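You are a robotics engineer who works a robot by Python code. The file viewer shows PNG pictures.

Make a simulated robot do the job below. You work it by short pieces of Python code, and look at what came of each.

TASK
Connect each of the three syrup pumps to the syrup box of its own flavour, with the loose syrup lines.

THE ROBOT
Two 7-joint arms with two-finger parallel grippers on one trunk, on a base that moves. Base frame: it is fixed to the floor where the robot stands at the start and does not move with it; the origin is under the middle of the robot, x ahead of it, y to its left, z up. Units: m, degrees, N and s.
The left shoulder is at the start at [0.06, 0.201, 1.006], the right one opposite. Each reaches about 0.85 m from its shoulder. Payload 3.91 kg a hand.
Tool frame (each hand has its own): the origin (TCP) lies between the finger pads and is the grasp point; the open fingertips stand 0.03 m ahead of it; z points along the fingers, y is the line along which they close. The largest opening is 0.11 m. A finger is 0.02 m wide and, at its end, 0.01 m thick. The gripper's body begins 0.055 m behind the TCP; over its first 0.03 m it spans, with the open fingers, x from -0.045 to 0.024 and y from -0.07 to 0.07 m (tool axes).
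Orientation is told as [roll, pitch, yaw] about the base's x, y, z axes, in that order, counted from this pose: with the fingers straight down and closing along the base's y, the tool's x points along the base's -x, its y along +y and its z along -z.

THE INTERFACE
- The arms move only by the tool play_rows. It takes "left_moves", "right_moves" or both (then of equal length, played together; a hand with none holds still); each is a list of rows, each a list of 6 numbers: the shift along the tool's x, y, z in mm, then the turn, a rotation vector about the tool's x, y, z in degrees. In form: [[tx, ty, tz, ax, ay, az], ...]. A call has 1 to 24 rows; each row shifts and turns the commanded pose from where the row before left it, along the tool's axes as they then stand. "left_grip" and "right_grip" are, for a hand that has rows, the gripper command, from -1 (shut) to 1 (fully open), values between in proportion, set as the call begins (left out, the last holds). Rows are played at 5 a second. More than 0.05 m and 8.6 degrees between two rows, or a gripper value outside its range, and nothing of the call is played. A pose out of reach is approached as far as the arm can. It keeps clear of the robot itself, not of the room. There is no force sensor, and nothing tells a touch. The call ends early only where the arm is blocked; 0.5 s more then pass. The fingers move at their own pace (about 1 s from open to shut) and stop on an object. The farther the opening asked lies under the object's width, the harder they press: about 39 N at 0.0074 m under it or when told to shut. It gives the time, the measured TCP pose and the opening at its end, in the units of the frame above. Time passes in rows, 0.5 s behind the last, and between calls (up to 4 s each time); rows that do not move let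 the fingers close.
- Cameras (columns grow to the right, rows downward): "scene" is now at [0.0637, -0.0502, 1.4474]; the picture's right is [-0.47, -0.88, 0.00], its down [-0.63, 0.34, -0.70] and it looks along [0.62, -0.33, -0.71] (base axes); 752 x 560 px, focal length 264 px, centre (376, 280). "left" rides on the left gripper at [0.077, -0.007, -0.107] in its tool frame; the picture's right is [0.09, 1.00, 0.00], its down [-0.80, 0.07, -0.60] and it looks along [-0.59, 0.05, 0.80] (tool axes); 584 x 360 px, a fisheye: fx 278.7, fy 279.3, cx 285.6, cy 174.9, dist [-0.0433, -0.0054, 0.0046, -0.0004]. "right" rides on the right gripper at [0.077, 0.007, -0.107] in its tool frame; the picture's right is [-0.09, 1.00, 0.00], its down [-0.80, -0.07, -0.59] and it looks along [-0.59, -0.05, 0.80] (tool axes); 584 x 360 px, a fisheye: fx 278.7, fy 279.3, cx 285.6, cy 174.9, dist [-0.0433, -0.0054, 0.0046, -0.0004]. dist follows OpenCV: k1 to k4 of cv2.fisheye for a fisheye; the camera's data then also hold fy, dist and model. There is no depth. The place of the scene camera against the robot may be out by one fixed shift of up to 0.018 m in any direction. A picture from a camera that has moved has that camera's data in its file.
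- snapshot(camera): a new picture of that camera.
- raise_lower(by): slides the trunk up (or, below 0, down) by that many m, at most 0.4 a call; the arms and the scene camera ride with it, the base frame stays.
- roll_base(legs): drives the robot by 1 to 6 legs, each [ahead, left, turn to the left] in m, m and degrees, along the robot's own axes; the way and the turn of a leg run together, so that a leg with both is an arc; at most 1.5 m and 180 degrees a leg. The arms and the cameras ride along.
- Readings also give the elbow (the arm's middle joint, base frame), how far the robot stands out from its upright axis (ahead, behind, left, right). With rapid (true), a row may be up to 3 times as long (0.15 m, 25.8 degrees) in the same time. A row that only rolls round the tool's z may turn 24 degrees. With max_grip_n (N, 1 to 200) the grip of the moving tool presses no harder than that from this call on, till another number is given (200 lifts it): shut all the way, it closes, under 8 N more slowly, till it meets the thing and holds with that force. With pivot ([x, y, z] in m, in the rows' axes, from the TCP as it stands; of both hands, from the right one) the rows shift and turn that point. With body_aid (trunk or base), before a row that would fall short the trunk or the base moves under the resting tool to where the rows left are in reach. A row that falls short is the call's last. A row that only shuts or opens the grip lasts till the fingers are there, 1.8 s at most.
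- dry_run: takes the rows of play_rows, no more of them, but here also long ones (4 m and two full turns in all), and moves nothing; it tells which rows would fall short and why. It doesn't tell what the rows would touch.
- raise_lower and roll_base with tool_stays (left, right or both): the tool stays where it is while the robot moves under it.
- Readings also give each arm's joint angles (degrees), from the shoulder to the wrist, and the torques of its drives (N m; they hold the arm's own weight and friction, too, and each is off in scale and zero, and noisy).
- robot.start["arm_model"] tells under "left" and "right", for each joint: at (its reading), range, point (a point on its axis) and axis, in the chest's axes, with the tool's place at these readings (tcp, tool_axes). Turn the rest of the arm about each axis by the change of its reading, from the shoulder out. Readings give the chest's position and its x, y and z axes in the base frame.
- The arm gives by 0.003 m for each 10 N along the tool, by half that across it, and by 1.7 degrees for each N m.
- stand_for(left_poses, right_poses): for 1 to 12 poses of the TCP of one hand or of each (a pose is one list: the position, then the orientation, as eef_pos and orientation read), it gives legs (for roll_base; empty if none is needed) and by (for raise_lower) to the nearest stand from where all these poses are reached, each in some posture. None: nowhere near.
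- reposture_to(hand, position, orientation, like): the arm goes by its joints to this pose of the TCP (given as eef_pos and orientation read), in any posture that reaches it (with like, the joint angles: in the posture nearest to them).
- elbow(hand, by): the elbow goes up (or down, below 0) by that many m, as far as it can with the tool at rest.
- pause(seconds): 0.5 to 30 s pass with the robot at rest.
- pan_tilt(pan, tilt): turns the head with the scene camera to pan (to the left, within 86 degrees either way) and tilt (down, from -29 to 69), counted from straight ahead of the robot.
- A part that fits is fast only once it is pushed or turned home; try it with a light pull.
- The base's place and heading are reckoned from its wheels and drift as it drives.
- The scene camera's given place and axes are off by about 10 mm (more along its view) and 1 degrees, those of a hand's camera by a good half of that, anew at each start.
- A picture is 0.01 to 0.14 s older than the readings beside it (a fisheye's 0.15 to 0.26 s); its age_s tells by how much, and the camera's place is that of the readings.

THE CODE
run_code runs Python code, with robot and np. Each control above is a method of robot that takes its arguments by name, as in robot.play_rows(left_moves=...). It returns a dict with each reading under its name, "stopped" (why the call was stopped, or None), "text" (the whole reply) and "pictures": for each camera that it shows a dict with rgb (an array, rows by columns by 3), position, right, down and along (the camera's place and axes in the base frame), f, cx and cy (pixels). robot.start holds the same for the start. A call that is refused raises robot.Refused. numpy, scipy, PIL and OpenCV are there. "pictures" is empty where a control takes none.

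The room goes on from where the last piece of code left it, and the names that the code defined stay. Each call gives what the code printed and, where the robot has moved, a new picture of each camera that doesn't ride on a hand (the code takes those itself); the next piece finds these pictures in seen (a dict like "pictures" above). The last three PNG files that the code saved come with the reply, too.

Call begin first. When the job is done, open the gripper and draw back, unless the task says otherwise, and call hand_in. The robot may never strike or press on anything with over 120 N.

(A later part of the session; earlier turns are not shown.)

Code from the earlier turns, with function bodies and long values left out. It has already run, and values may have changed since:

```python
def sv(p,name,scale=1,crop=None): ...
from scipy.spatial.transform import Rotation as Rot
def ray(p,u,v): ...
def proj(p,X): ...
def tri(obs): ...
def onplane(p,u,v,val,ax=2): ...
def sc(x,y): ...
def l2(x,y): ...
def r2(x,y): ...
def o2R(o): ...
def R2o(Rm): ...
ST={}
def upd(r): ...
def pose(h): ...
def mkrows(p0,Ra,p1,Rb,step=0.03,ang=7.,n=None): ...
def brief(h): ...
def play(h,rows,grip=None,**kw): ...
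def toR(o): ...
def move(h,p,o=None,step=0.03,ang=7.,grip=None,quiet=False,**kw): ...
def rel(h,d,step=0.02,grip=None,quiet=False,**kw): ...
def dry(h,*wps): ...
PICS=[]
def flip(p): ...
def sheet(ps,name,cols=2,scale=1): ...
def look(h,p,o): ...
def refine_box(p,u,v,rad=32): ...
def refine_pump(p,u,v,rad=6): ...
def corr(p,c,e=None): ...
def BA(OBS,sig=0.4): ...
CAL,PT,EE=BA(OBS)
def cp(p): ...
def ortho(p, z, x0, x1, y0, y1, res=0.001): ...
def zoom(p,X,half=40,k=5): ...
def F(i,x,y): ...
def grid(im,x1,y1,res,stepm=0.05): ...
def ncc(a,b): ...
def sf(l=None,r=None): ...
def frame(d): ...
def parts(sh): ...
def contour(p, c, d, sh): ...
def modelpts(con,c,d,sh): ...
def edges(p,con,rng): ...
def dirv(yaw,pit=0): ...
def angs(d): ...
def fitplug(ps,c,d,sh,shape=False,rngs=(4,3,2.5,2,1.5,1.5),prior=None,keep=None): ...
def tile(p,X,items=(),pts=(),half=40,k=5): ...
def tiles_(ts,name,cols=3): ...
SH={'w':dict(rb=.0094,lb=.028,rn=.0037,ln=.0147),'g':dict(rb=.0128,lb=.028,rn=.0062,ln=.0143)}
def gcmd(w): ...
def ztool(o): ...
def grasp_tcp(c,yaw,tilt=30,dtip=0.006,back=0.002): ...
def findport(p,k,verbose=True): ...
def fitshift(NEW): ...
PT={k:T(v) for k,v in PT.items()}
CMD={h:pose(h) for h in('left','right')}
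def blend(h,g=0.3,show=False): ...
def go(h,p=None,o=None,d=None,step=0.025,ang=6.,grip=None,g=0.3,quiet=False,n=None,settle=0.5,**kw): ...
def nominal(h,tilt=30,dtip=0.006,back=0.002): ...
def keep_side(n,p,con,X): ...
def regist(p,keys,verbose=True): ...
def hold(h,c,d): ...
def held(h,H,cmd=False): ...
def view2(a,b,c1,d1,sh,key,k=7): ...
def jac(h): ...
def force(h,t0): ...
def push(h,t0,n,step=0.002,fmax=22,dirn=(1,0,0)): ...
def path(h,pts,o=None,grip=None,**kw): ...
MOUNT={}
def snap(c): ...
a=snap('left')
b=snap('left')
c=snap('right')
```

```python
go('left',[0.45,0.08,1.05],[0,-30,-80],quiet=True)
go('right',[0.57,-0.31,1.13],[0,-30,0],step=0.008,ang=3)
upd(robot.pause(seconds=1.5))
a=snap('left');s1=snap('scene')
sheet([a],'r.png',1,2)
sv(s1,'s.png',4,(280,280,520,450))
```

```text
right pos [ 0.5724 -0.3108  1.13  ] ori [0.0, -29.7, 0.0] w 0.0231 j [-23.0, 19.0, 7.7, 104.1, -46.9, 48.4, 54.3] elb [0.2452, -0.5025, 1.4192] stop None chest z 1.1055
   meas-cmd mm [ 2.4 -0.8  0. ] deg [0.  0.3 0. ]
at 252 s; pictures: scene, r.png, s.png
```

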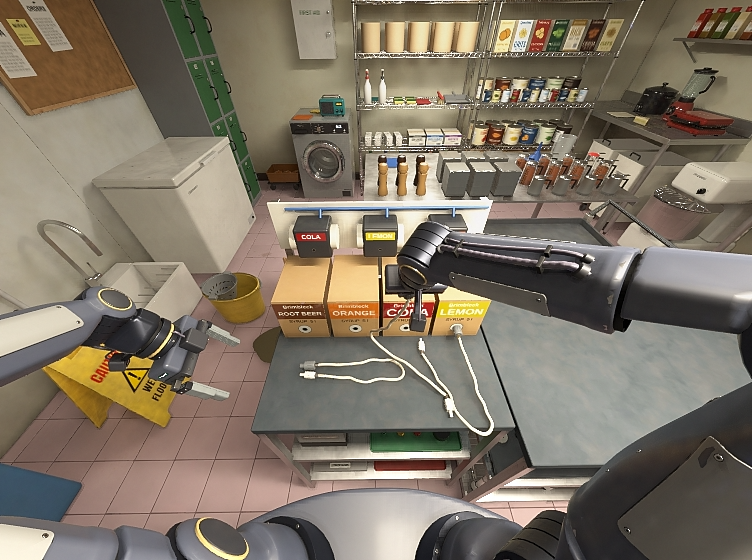

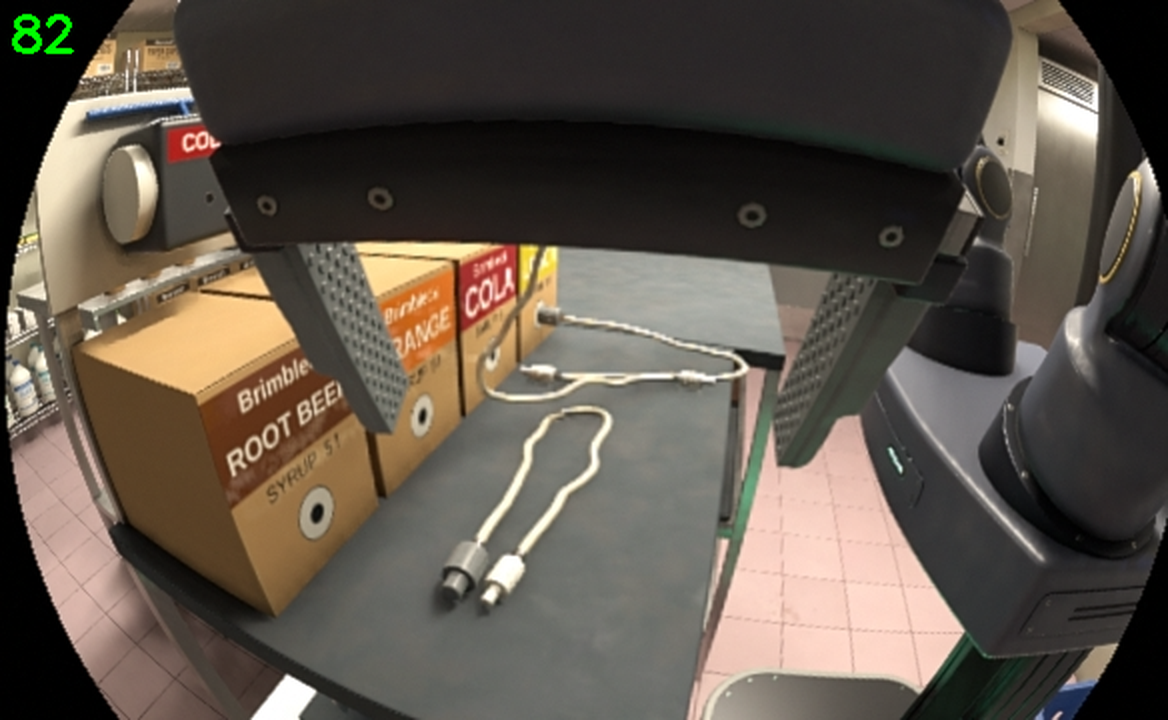

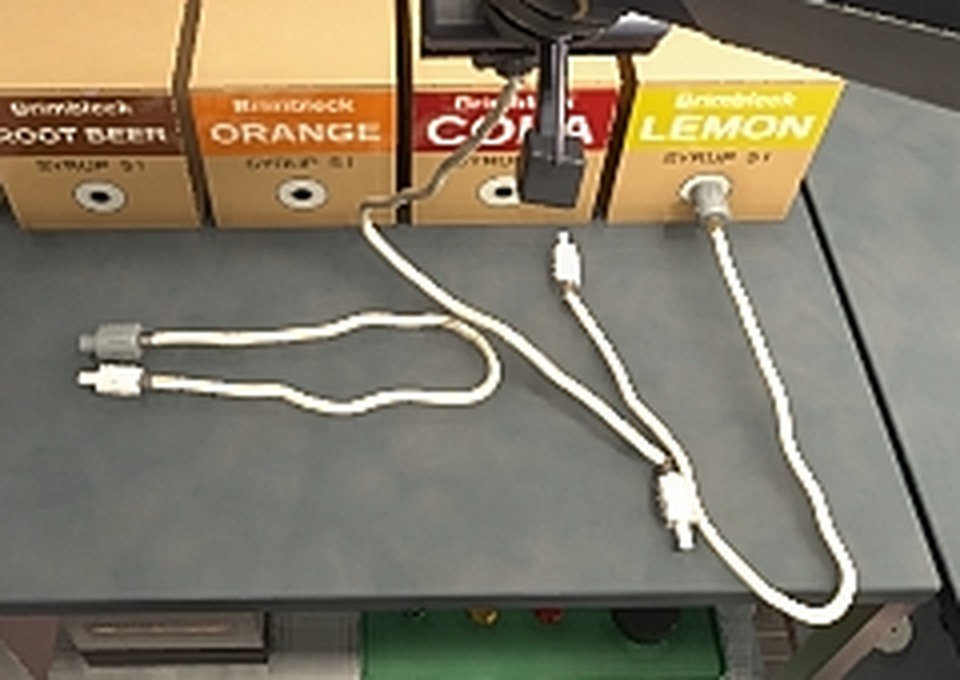

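```python
go('left',[0.45,0.16,1.05],[0,-30,-80],quiet=True)
go('right',[0.47,-0.17,1.13],[0,-30,0],step=0.008,ang=3)
upd(robot.pause(seconds=1.5))
a=snap('left');s1=snap('scene')
sheet([a],'r.png',1,2)
sv(s1,'s.png',4,(280,280,520,450))
```

```text
right pos [ 0.4691 -0.1707  1.131 ] ori [-0.1, -29.7, 0.0] w 0.0231 j [-44.8, 26.3, 12.7, 104.8, -49.9, 59.3, 81.3] elb [0.2512, -0.4367, 1.4257] stop None chest z 1.1049
   meas-cmd mm [-0.9 -0.7  1. ] deg [ 0.1  0.3 -0. ]
at 261 s; pictures: scene, r.png, s.png
```

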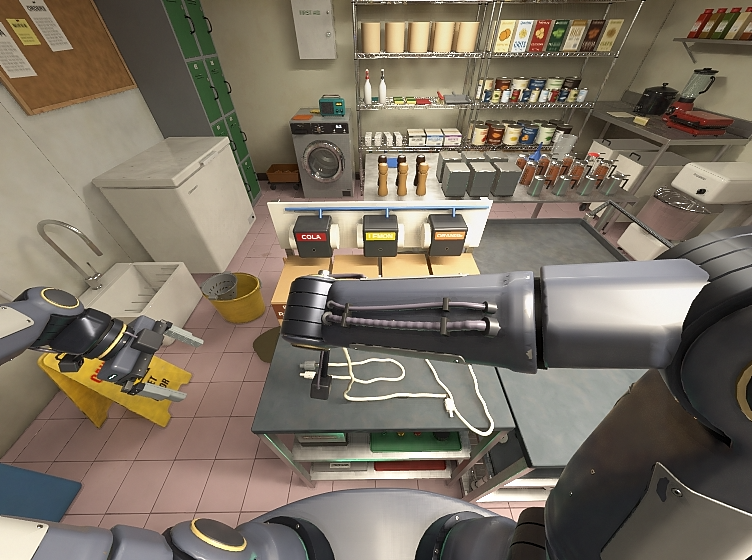

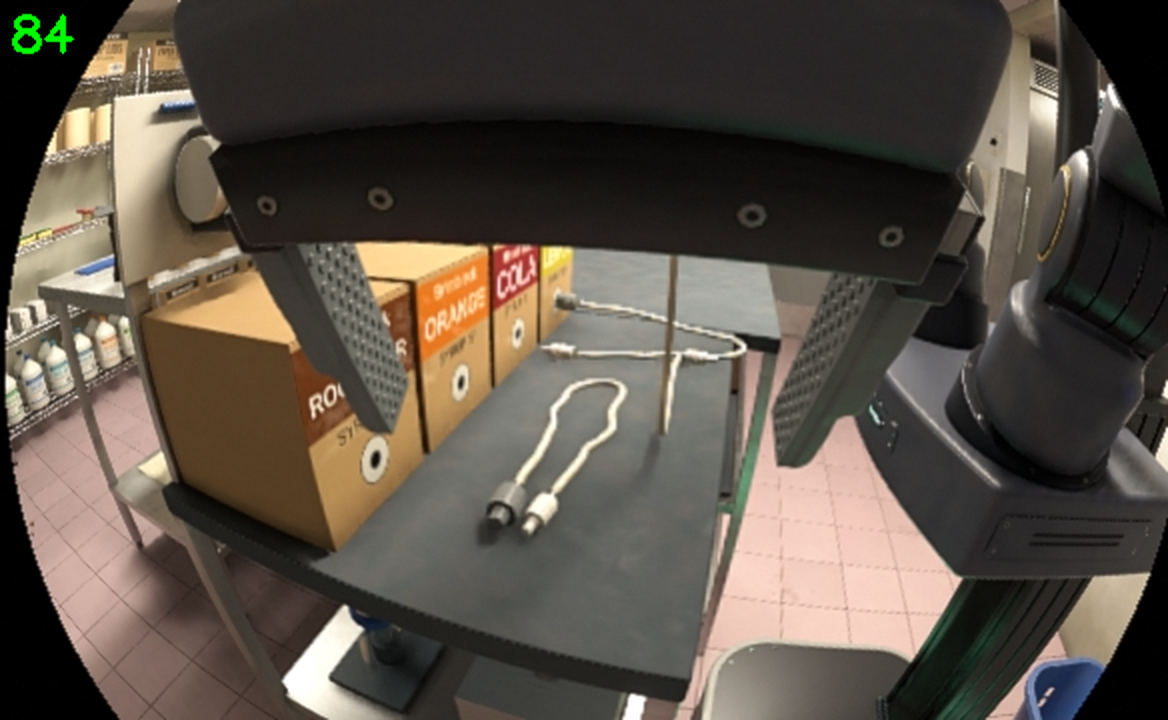

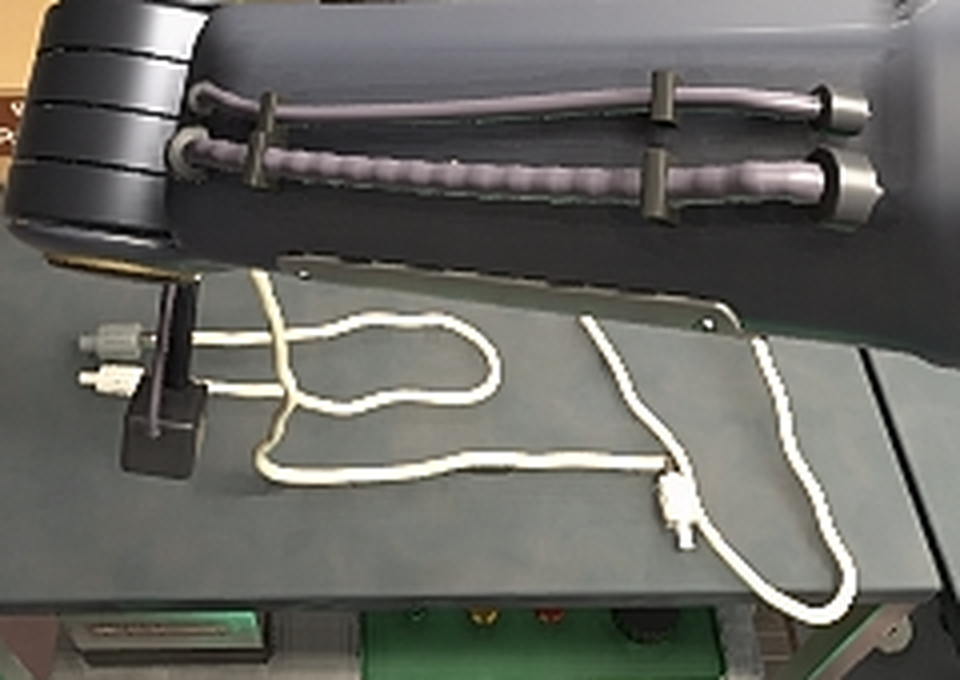

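```python
go('left',[0.45,0.22,1.05],[0,-30,-80],quiet=True)
go('right',[0.47,-0.03,1.13],[0,-30,0],step=0.008,ang=3)
upd(robot.pause(seconds=1.5))
a=snap('left');s1=snap('scene')
sheet([a],'r.png',1,2)
sv(s1,'s.png',4,(280,280,520,450))
```

```text
right pos [ 0.4696 -0.0296  1.1299] ori [-0.1, -29.7, 0.0] w 0.0231 j [-54.7, 47.0, 14.3, 79.3, -50.0, 69.1, 84.6] elb [0.2884, -0.3224, 1.3917] stop None chest z 1.1053
   meas-cmd mm [-0.4  0.4 -0.1] deg [ 0.1  0.3 -0. ]
at 269 s; pictures: scene, r.png, s.png
```

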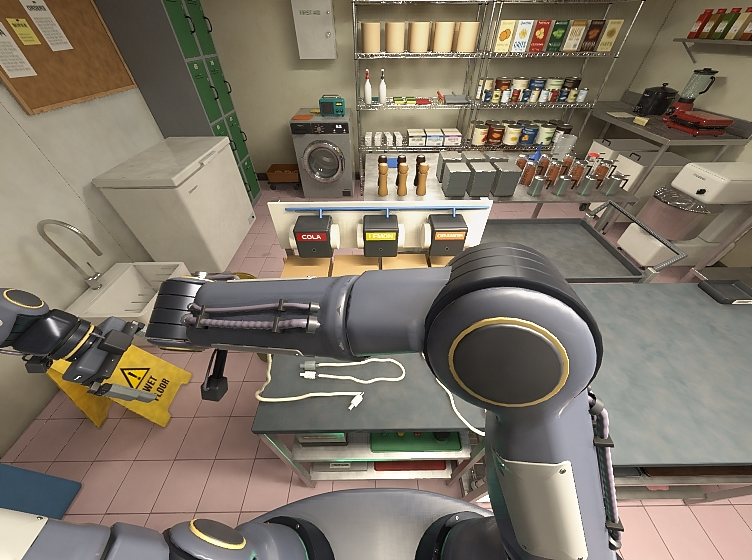

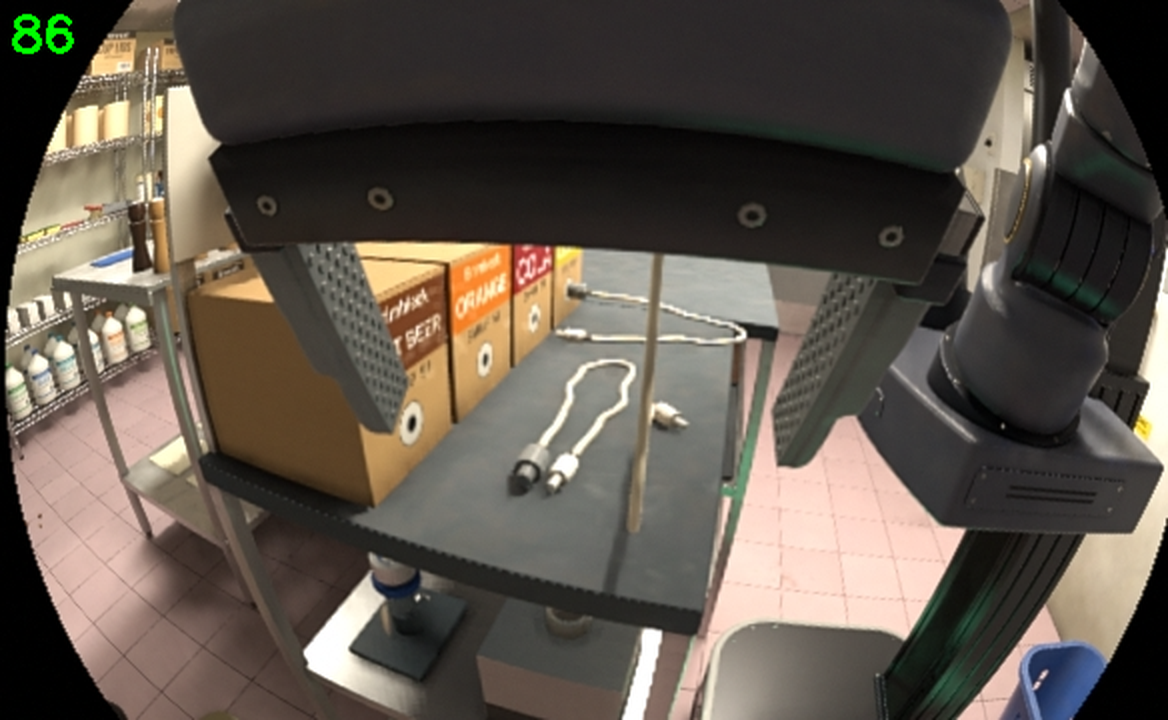

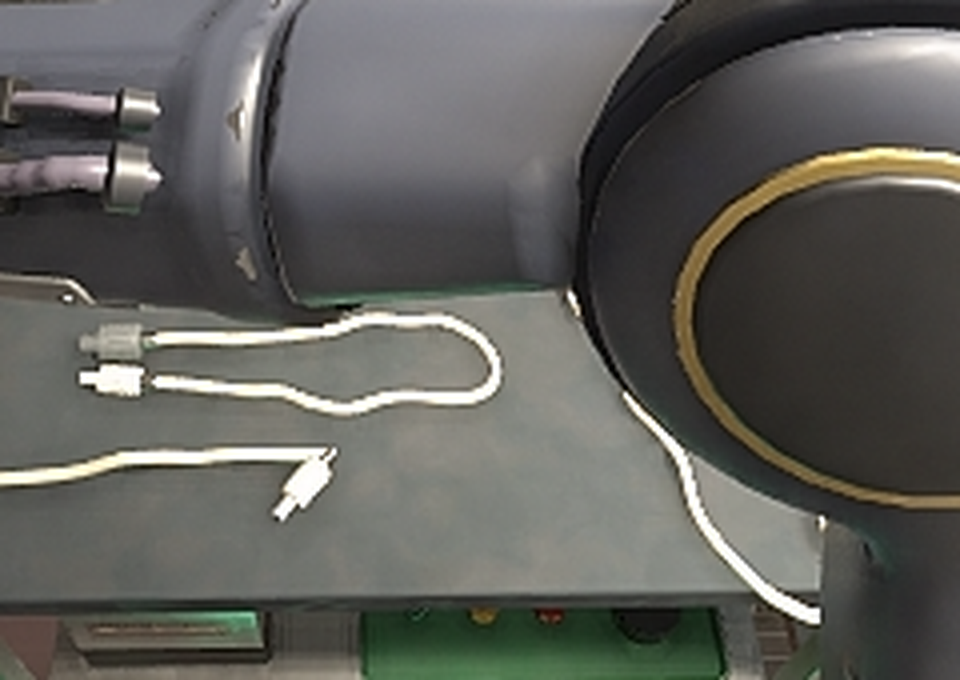

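```python
dry('right',([0.41,-0.12,1.17],[0,-20,0]),([0.41,-0.30,1.16],[0,-20,0]))
go('right',[0.41,-0.12,1.17],[0,-20,0],step=0.008,ang=3)
go('right',[0.41,-0.30,1.16],[0,-20,0],step=0.008,ang=3)
upd(robot.pause(seconds=1.5))
a=snap('left');s1=snap('scene')
sheet([a],'r.png',1,2)
```

```text
every row is in reach
right pos [ 0.4105 -0.1195  1.1701] ori [-0.3, -19.9, 0.1] w 0.0231 j [-47.5, 29.9, 21.1, 92.8, -38.1, 74.3, 79.2] elb [0.2572, -0.4165, 1.4257] stop None chest z 1.1066
   meas-cmd mm [0.5 0.5 0.1] deg [ 0.27  0.1  -0.09]
right pos [ 0.4077 -0.2981  1.1589] ori [-0.3, -19.9, 0.1] w 0.0231 j [-31.5, 2.1, 15.9, 117.1, -31.9, 65.3, 58.8] elb [0.1588, -0.5429, 1.4276] stop None chest z 1.1066
   meas-cmd mm [-2.3  1.9 -1.1] deg [ 0.27  0.1  -0.09]
at 281 s; pictures: scene, r.png
```

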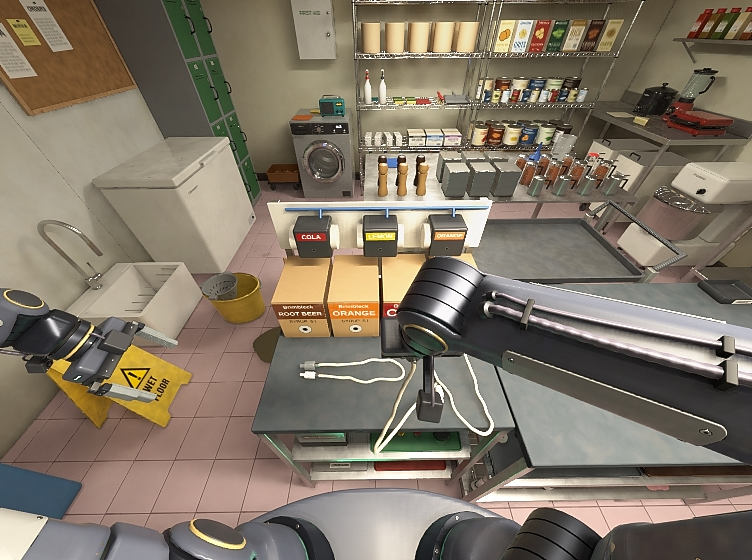

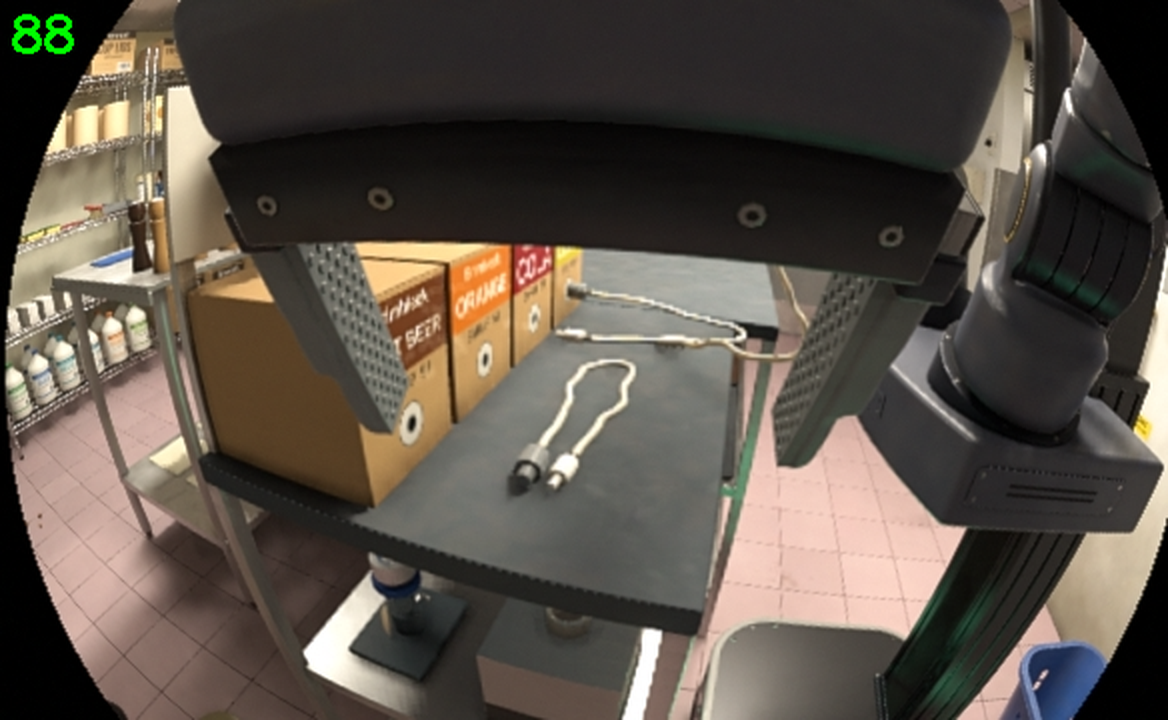

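```python
go('right',[0.52,-0.20,1.10],[0,-30,0],step=0.008,ang=3)
upd(robot.pause(seconds=1));a=snap('left')
go('right',[0.57,-0.24,0.95],[0,-30,0],step=0.008,ang=3)
upd(robot.pause(seconds=1));b=snap('left')
go('right',[0.575,-0.331,0.90],[0,-30,0],step=0.008,ang=3)
upd(robot.pause(seconds=1));c=snap('left');d=snap('right')
sheet([a,b,c,d],'r.png',2,1)
```

```text
right pos [ 0.5197 -0.199   1.0998] ori [-0.3, -29.9, 0.2] w 0.0231 j [-36.7, 28.8, 11.1, 105.1, -54.2, 52.3, 77.6] elb [0.2744, -0.4419, 1.4203] stop None chest z 1.1066
   meas-cmd mm [-0.3  1.  -0.2] deg [ 0.2   0.1  -0.17]
right pos [ 0.5696 -0.2404  0.9494] ori [-0.3, -29.9, 0.2] w 0.0231 j [-31.7, 45.2, -2.2, 109.8, -79.0, 29.8, 97.4] elb [0.3506, -0.3947, 1.3724] stop None chest z 1.1069
   meas-cmd mm [-0.4 -0.4 -0.6] deg [ 0.2   0.1  -0.17]
right pos [ 0.5744 -0.3304  0.9001] ori [-0.3, -29.9, 0.2] w 0.0231 j [-21.5, 45.9, -8.6, 116.5, -109.9, 20.7, 118.2] elb [0.3679, -0.429, 1.3581] stop None chest z 1.1054
   meas-cmd mm [-0.6  0.6  0.1] deg [ 0.2   0.1  -0.17]
at 298 s; pictures: scene, r.png
```

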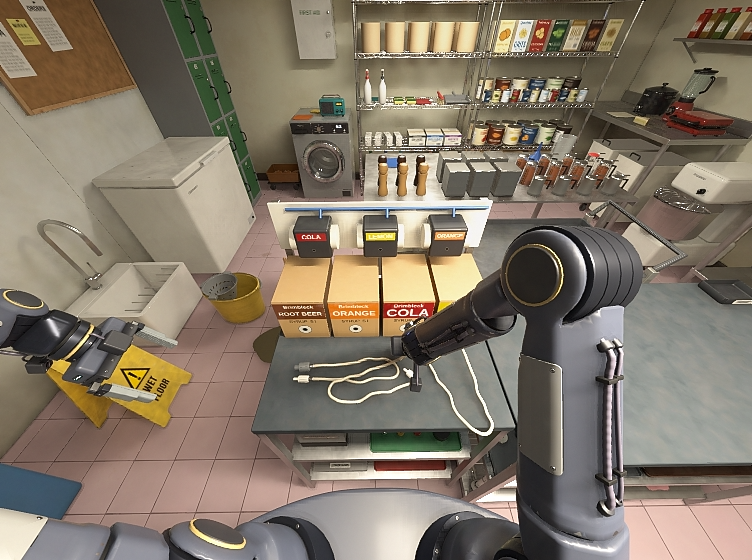

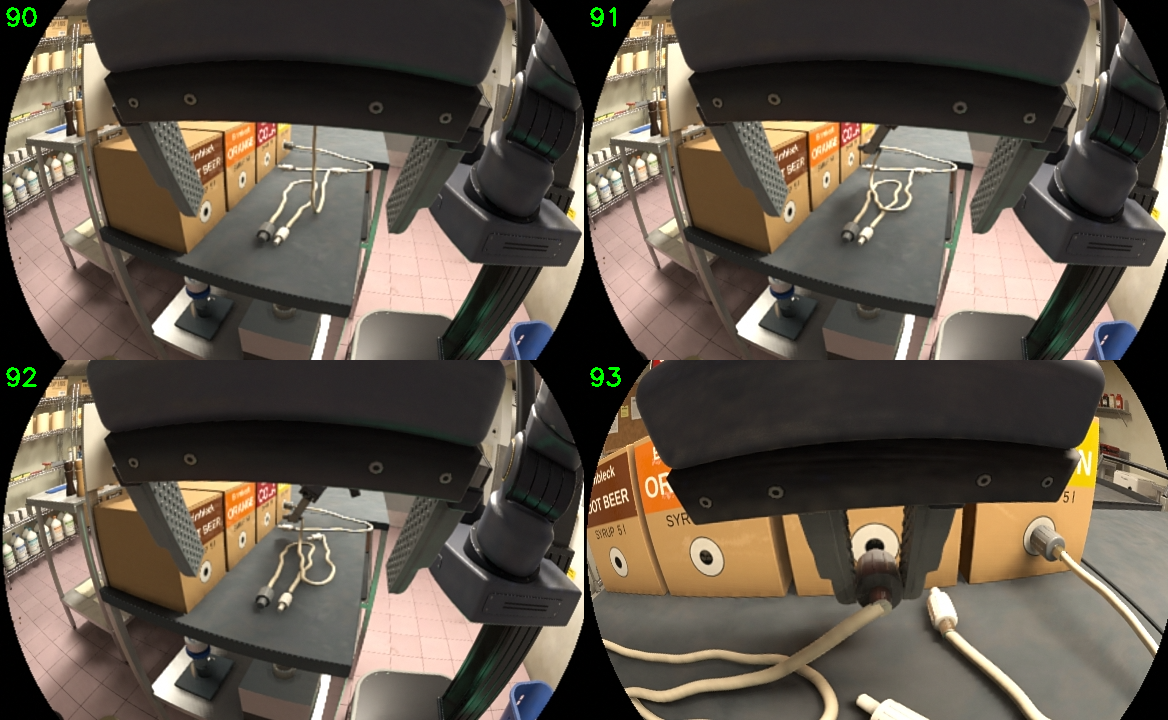

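```python
go('left',[0.572,-0.05,0.96],[0,-40,-88],quiet=True)
go('left',[0.575,-0.17,0.905],[0,-40,-88],step=0.015)
a=snap('left');b=snap('right')
sheet([a,b],'r.png',2,1)
def nominal(h,tilt=30,dtip=0.006,back=0.002,p=None):
    pp,Rm=pose(h) if p is None else (p['tcp'],p['R']);t=np.radians(tilt);dl=np.array([-np.cos(t),0,np.sin(t)])
    return pp+Rm@(np.array([0,0,0.03-dtip])+dl*back),Rm@dl
qa=regist(a,['bC']);qb=regist(b,['bO','bR'])
c0,d0=nominal('right',p=b);c0=c0+EE[b['id']][:3];print(c0,d0)
tiles_([tile(qa,c0,[(c0,d0,SH['g'])],half=40,k=7),tile(qb,c0,[(c0,d0,SH['g'])],[PT['bC']],half=40,k=7),tile(qa,c0,[],half=40,k=7),tile(qb,c0,[],half=40,k=7)],'t.png',2)
```

```text
left pos [ 0.5737 -0.171   0.9048] ori [0.0, -40.2, -88.0] w 0.1098 j [21.4, 54.0, 29.2, 98.2, -6.0, 31.6, -86.7] elb [0.396, 0.133, 1.2585] stop None chest z 1.1063
   meas-cmd mm [-1.3 -1.  -0.2] deg [-0.  -0.2 -0. ]
reg 94 [ 0.7  0.5 -1.1] [0.03 0.   0.02] res [ 0. -0.]
reg 95 [-1.6 -2.9 -2.1] [ 0.11  0.04 -0.01] res [-0.3 -0.9  0.4  1.3]
[ 0.5875 -0.3341  0.8777] [ 1.      0.0013 -0.0021]
at 304 s; pictures: scene, r.png, t.png
```

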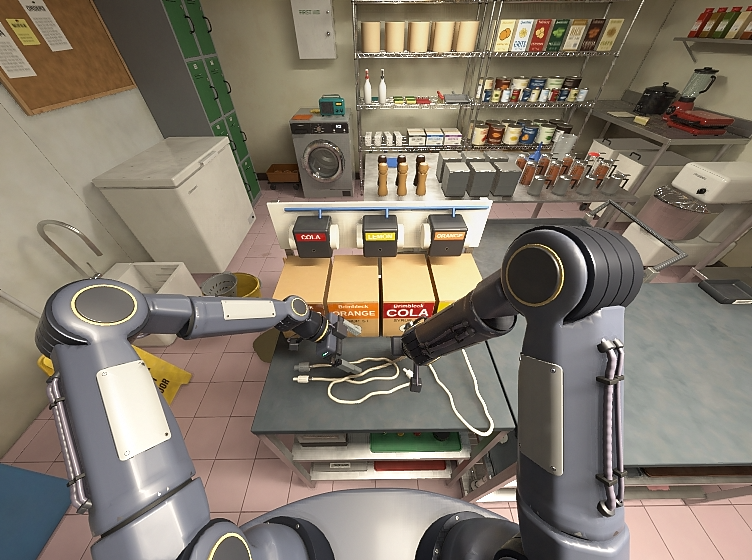

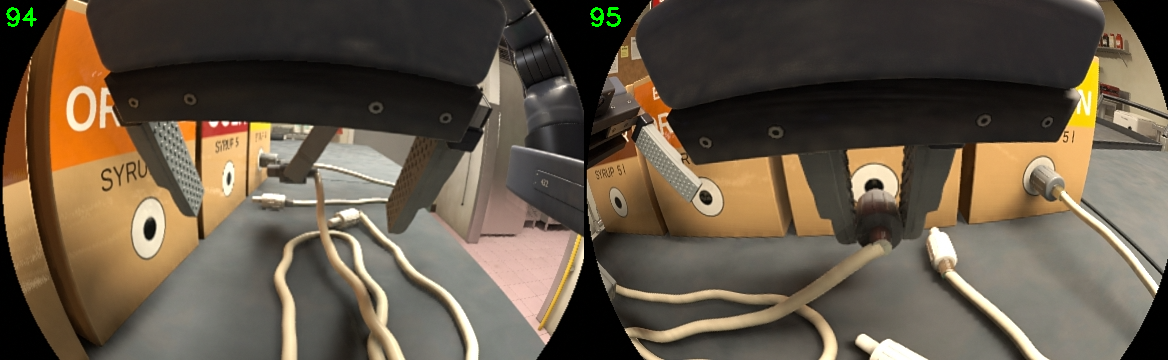

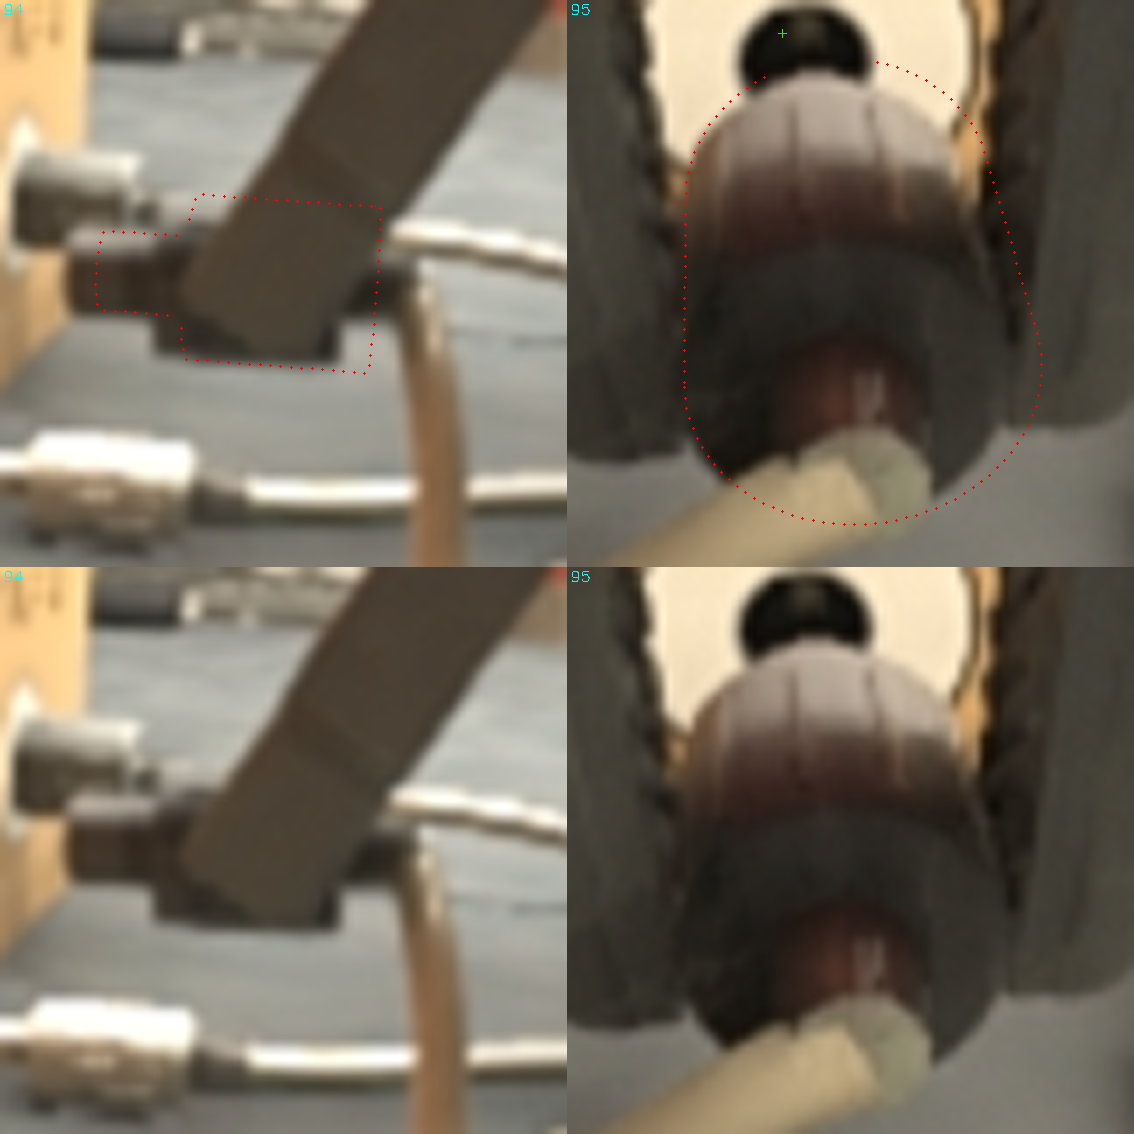

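```python
EE.pop(b['id'])
c0,d0=nominal('right',p=b)
g=fitplug([qa,cp(b)],c0+[0.003,0.001,0],d0,SH['g'],keep=lambda n,p,con,X:(keep_side(n,p,con,X)&((X[:,2]<c0[2]+0.003)|(n==1))),prior=(3,2,3,1,1),rngs=(3,2.5,2,1.5,1.5))
def holdp(p,c,d): return p['R'].T@(c-p['tcp']),p['R'].T@d
def heldp(p,H): return p['tcp']+p['R']@H[0],p['R']@H[1]
H=holdp(b,g[0],g[1]);print(H)
go('right',d=[0.039,0.0,-0.0125],step=0.008,g=None)
a=snap('left');b=snap('right')
EE[a['id']]=EE[94];c1,d1=heldp(b,H);print(c1,c1+d1*0.0283)
view2(a,b,c1,d1,SH['g'],'bC')
```

```text
c [ 0.5914 -0.3301  0.8783] yaw,pitch [ 0.5875 -5.5146] rms 0.64 
(array([-0.003 ,  0.0011,  0.0276]), array([-0.8152,  0.0093,  0.5792]))
right pos [ 0.6139 -0.3312  0.8883] ori [-0.2, -29.9, 0.2] w 0.0231 j [-21.5, 50.5, -11.6, 108.3, -102.4, 16.7, 109.9] elb [0.3864, -0.4129, 1.3417] stop None chest z 1.1059
[ 0.6307 -0.3306  0.8655] [ 0.6588 -0.3304  0.8628]
at 306 s; pictures: scene, t.png
```

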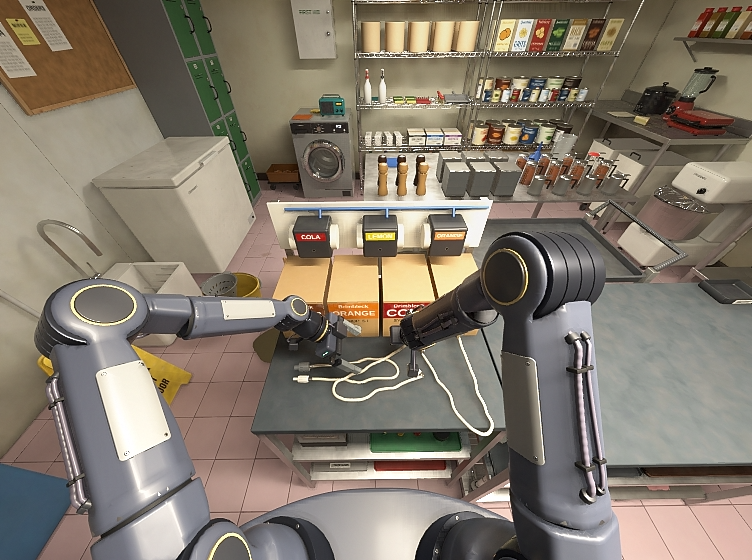

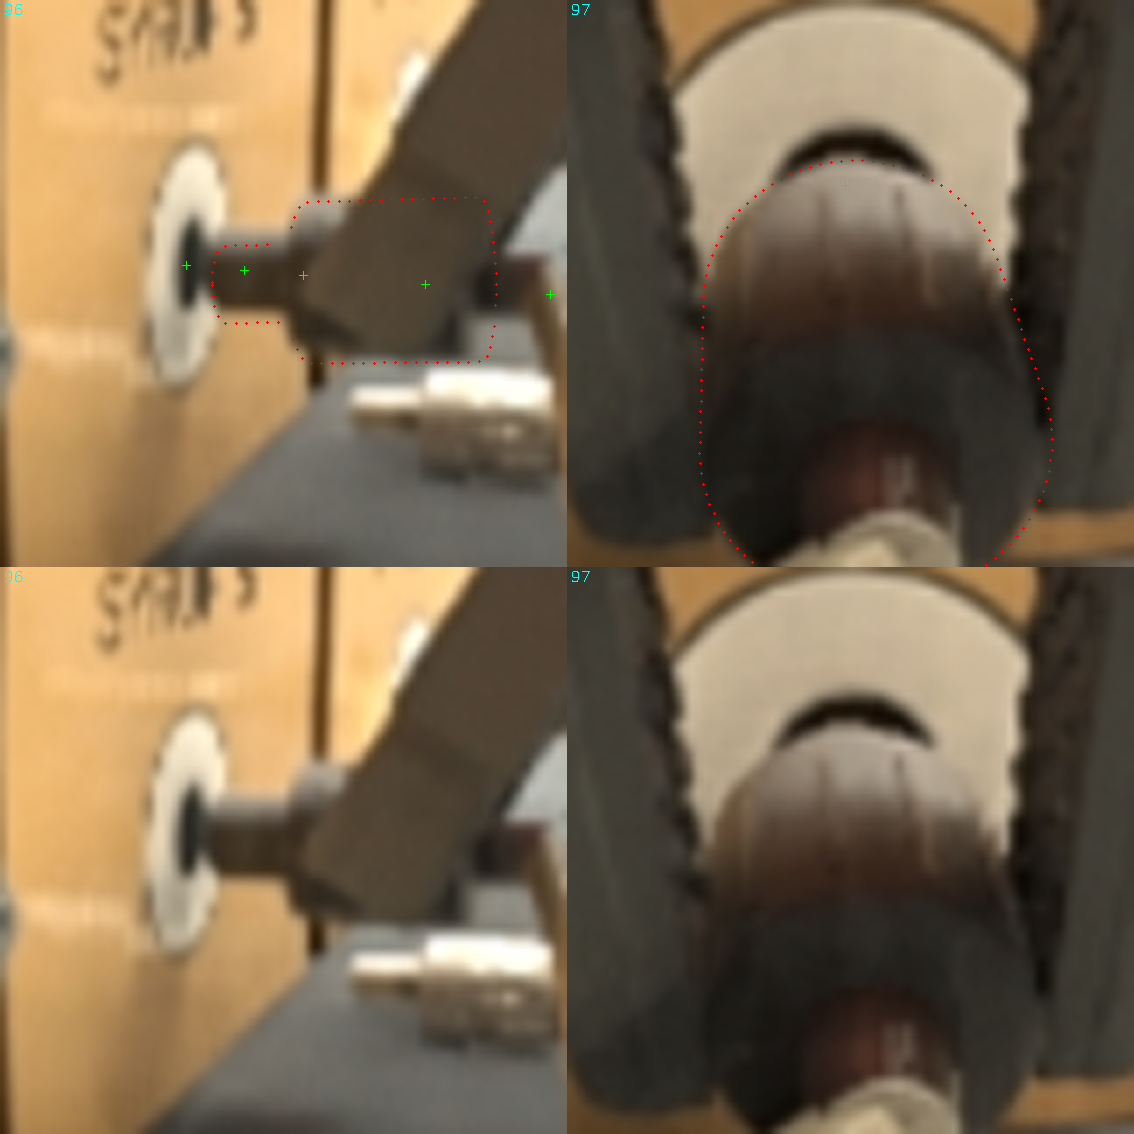

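```python
go('right',d=[0.002,-0.0003,0],g=None,quiet=True)
t0=np.array(ST['right_joint torques'])
push('right',t0,13,fmax=19)
a=snap('left');b=snap('right')
EE[a['id']]=EE[94]
tiles_([tile(cp(a),PT['bC'],pts=[PT['bC']],half=40,k=7),tile(cp(b),PT['bC'],half=40,k=7)],'t.png',2)
```

```text
cmd [ 0.6178 -0.3311  0.8875] meas [ 0.6193 -0.3308  0.8875] F [ 0.3  0.  -0.1] w 0.0231
cmd [ 0.6198 -0.3311  0.8875] meas [ 0.6197 -0.3324  0.8861] F [ 0.  -0.   0.3] w 0.0231
cmd [ 0.6218 -0.3311  0.8875] meas [ 0.6219 -0.3327  0.8878] F [ 1.2  1.8 -1.3] w 0.0231
cmd [ 0.6238 -0.3311  0.8875] meas [ 0.6226 -0.3323  0.8867] F [ 3.5  2.  -2.1] w 0.0231
cmd [ 0.6258 -0.3311  0.8875] meas [ 0.6245 -0.3313  0.888 ] F [ 5.8  2.2 -2.6] w 0.0231
cmd [ 0.6278 -0.3311  0.8875] meas [ 0.6272 -0.3309  0.8881] F [ 4.1  2.2 -2.3] w 0.0231
cmd [ 0.6298 -0.3311  0.8875] meas [ 0.6275 -0.3313  0.8876] F [ 5.8  2.1 -2.7] w 0.0231
cmd [ 0.6318 -0.3311  0.8875] meas [ 0.6282 -0.3315  0.8876] F [ 9.1  2.2 -3.3] w 0.0231
cmd [ 0.6338 -0.3311  0.8875] meas [ 0.6287 -0.3317  0.8877] F [11.5  1.1 -4. ] w 0.0231
cmd [ 0.6358 -0.3311  0.8875] meas [ 0.6297 -0.3323  0.8879] F [15.1  2.7 -5.7] w 0.0231
cmd [ 0.6378 -0.3311  0.8875] meas [ 0.6339 -0.3324  0.8863] F [11.8  2.6 -6.4] w 0.0231
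cmd [ 0.6398 -0.3311  0.8875] meas [ 0.6351 -0.3325  0.8874] F [13.5  2.8 -5.2] w 0.0231
cmd [ 0.6418 -0.3311  0.8875] meas [ 0.6352 -0.3325  0.8875] F [19.8  3.  -6.1] w 0.0231
at 321 s; pictures: scene, t.png
```

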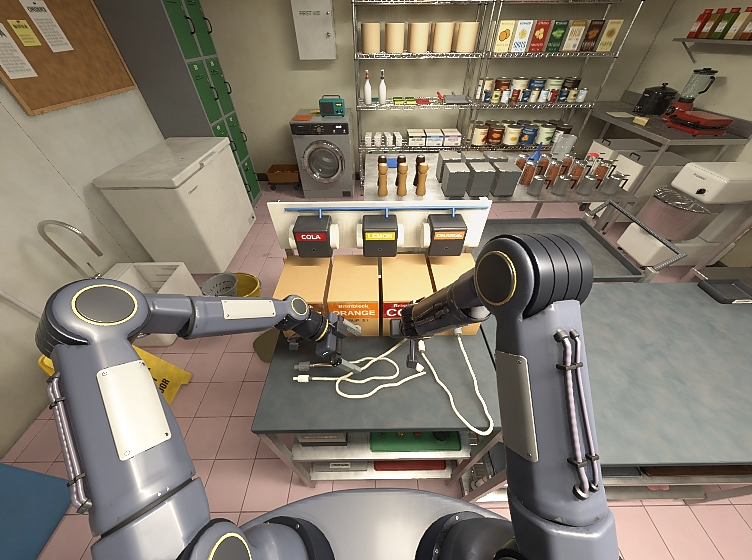

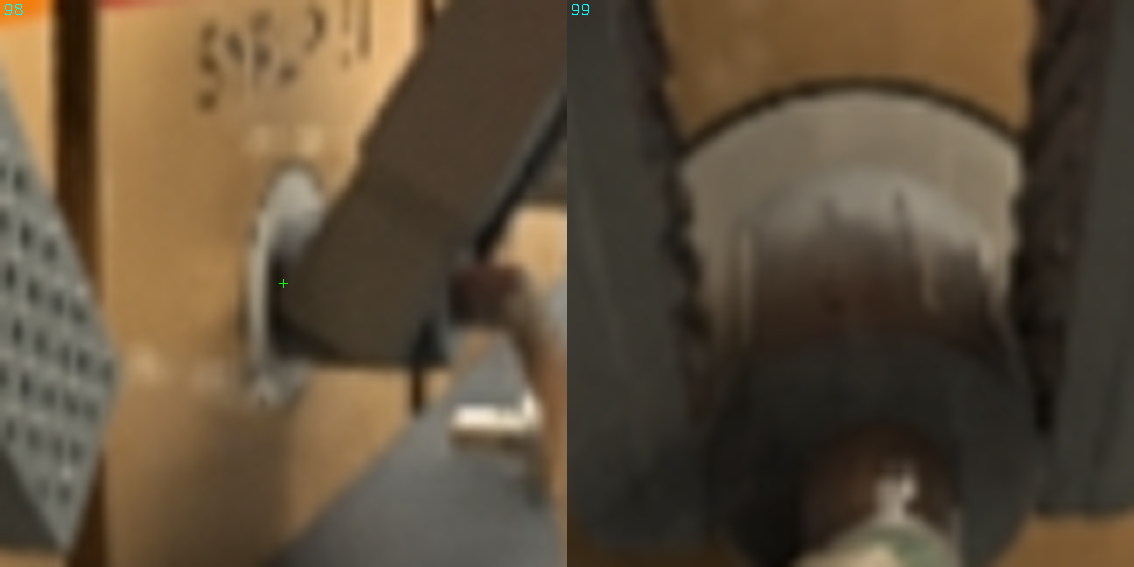

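```python
def pulltest(h,t0,xhome,amt=0.0045):
    p=CMD[h][0].copy();p[0]=xhome;go(h,p,g=None,quiet=True,step=0.003)
    print('neutral',np.array(ST[h+'_eef_pos']),force(h,t0).round(1))
    go(h,d=[-amt,0,0],g=None,quiet=True,step=0.002)
    print('pulled ',np.array(ST[h+'_eef_pos']),force(h,t0).round(1))
    go(h,d=[amt+0.001,0,0],g=None,quiet=True,step=0.002)
    print('back   ',np.array(ST[h+'_eef_pos']),force(h,t0).round(1))
pulltest('right',t0,0.635)
play('right',[[0]*6]*2,grip=gcmd(0.05))
go('right',d=[-0.03,0,0.05],step=0.012)
a=snap('left');b=snap('right')
go('left',[0.56,0.02,0.98],[0,-25,-88],quiet=True)
c=snap('left')
go('right',[0.53,-0.33,1.0],[0,-5,10])
d=snap('right')
sheet([a,b,c,d],'r.png',2,1)
tiles_([tile(cp(a),PT['bC'],half=40,k=7),tile(cp(b),PT['bC'],half=40,k=7)],'t.png',2)
```

```text
neutral [ 0.6351 -0.3325  0.8872] [ 3.8  2.1 -2.7]
pulled  [ 0.6349 -0.3325  0.887 ] [-5.3  1.2  0.6]
back    [ 0.6351 -0.3325  0.8873] [ 5.6  2.4 -2.7]
right pos [ 0.6067 -0.3336  0.936 ] ori [-0.1, -30.0, -0.3] w 0.0503 j [-23.5, 42.4, -11.0, 110.5, -82.8, 18.4, 90.2] elb [0.3521, -0.4308, 1.3673] stop None chest z 1.1056
   meas-cmd mm [ 0.7 -2.5 -1.5] deg [ 0.19 -0.03  0.31]
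right pos [ 0.5309 -0.3293  0.9983] ori [0.1, -5.2, 10.3] w 0.0503 j [-6.1, 32.1, 16.5, 106.2, -37.5, 51.0, 35.5] elb [0.3223, -0.5122, 1.3815] stop None chest z 1.1056
   meas-cmd mm [ 0.9  0.7 -1.7] deg [-0.13 -0.2  -0.3 ]
at 334 s; pictures: scene, r.png, t.png
```

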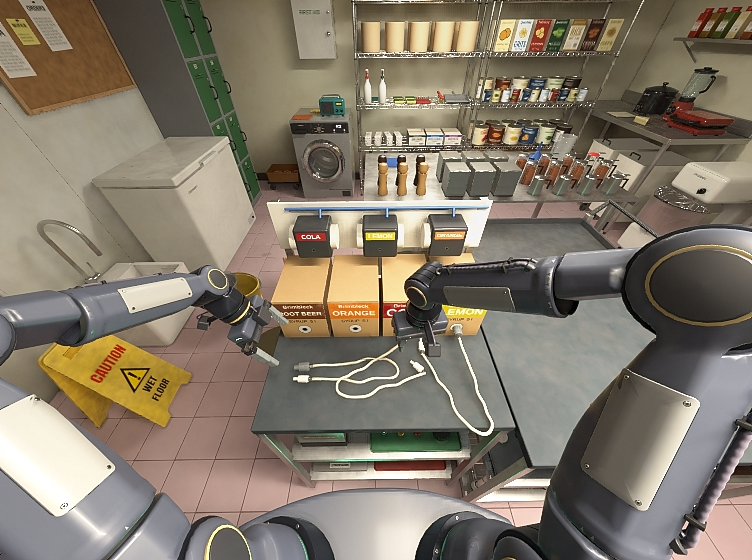

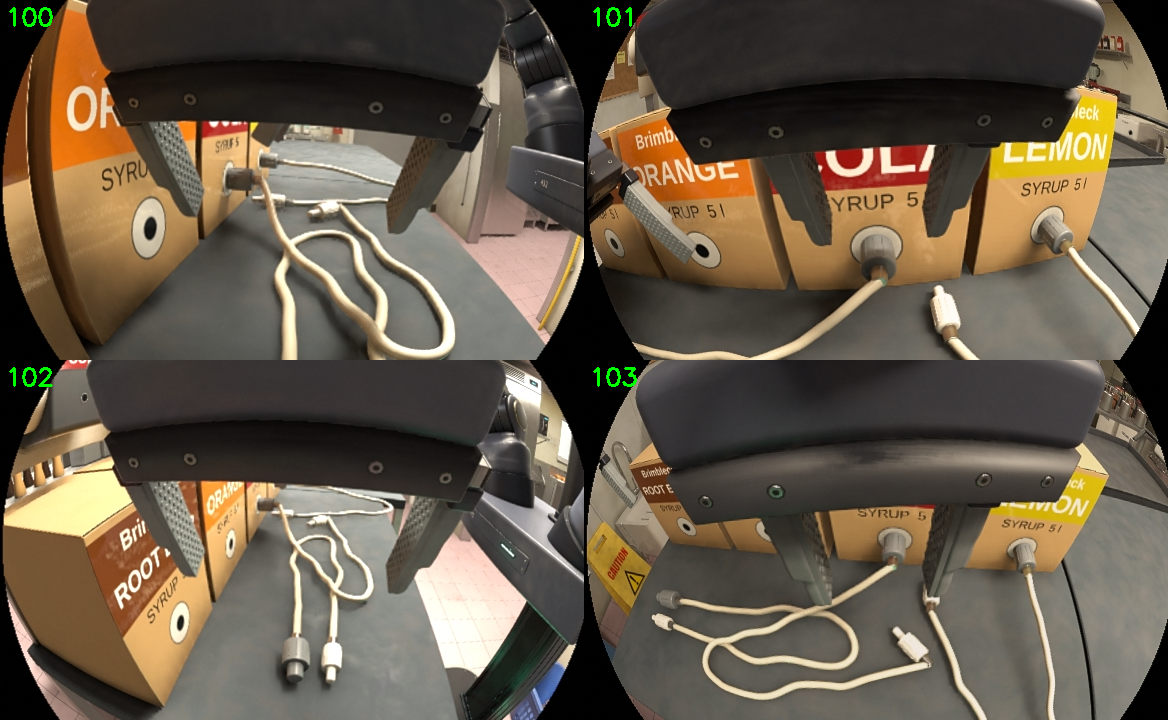

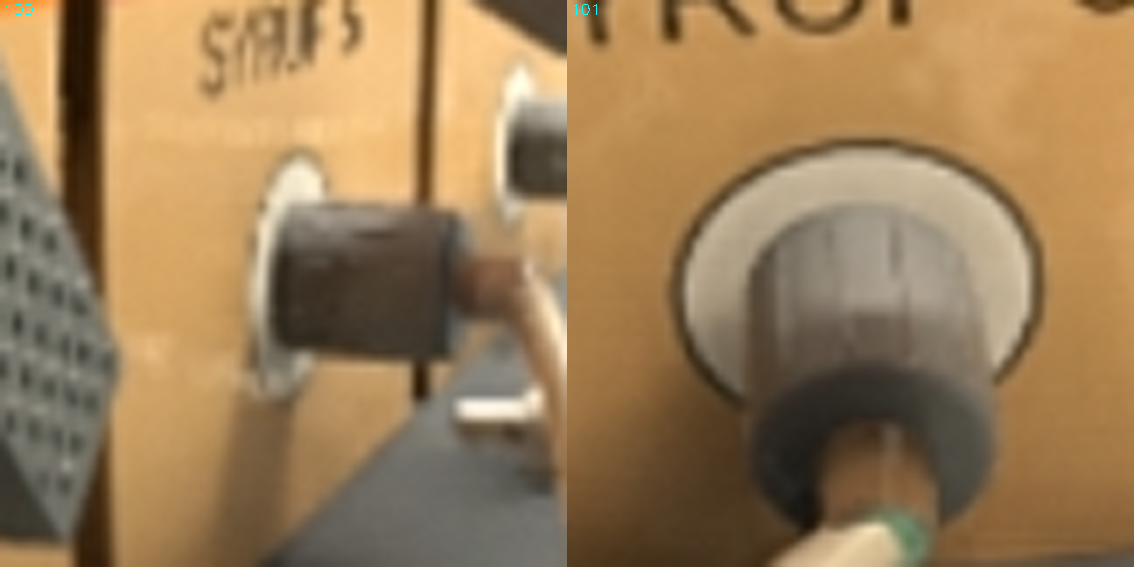

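```python
X,e=tri([F(100,329,210),F(103,911,646),F(102,320,520)]);print(X,e)
go('right',[0.53,-0.365,0.92],[0,-25,25],grip=gcmd(0.045))
a=snap('right')
ps=[cp(i) for i in(100,103,a['id'])]
wC=fitplug(ps,X,dirv(25),SH['w'],prior=(3,3,1,10,2))
tiles_([tile(p,wC[0],[wC],half=35) for p in ps],'t.png',3)
sheet([a],'r.png',1,2)
```

```text
[ 0.5496 -0.3565  0.8322] [array([1.6, 0.9]), array([ 0.3, -1.4]), array([-0.3, -0.2])]
right pos [ 0.5282 -0.3651  0.9184] ori [-0.1, -25.1, 25.0] w 0.0454 j [-17.0, 35.1, -14.1, 124.0, -91.6, 2.9, 69.0] elb [0.3288, -0.4724, 1.385] stop None chest z 1.1061
   meas-cmd mm [-1.8 -0.1 -1.6] deg [ 0.1 -0.1  0. ]
c [ 0.5477 -0.3576  0.8344] yaw,pitch [42.0135  1.7952] rms 0.6
at 336 s; pictures: scene, t.png, r.png
```

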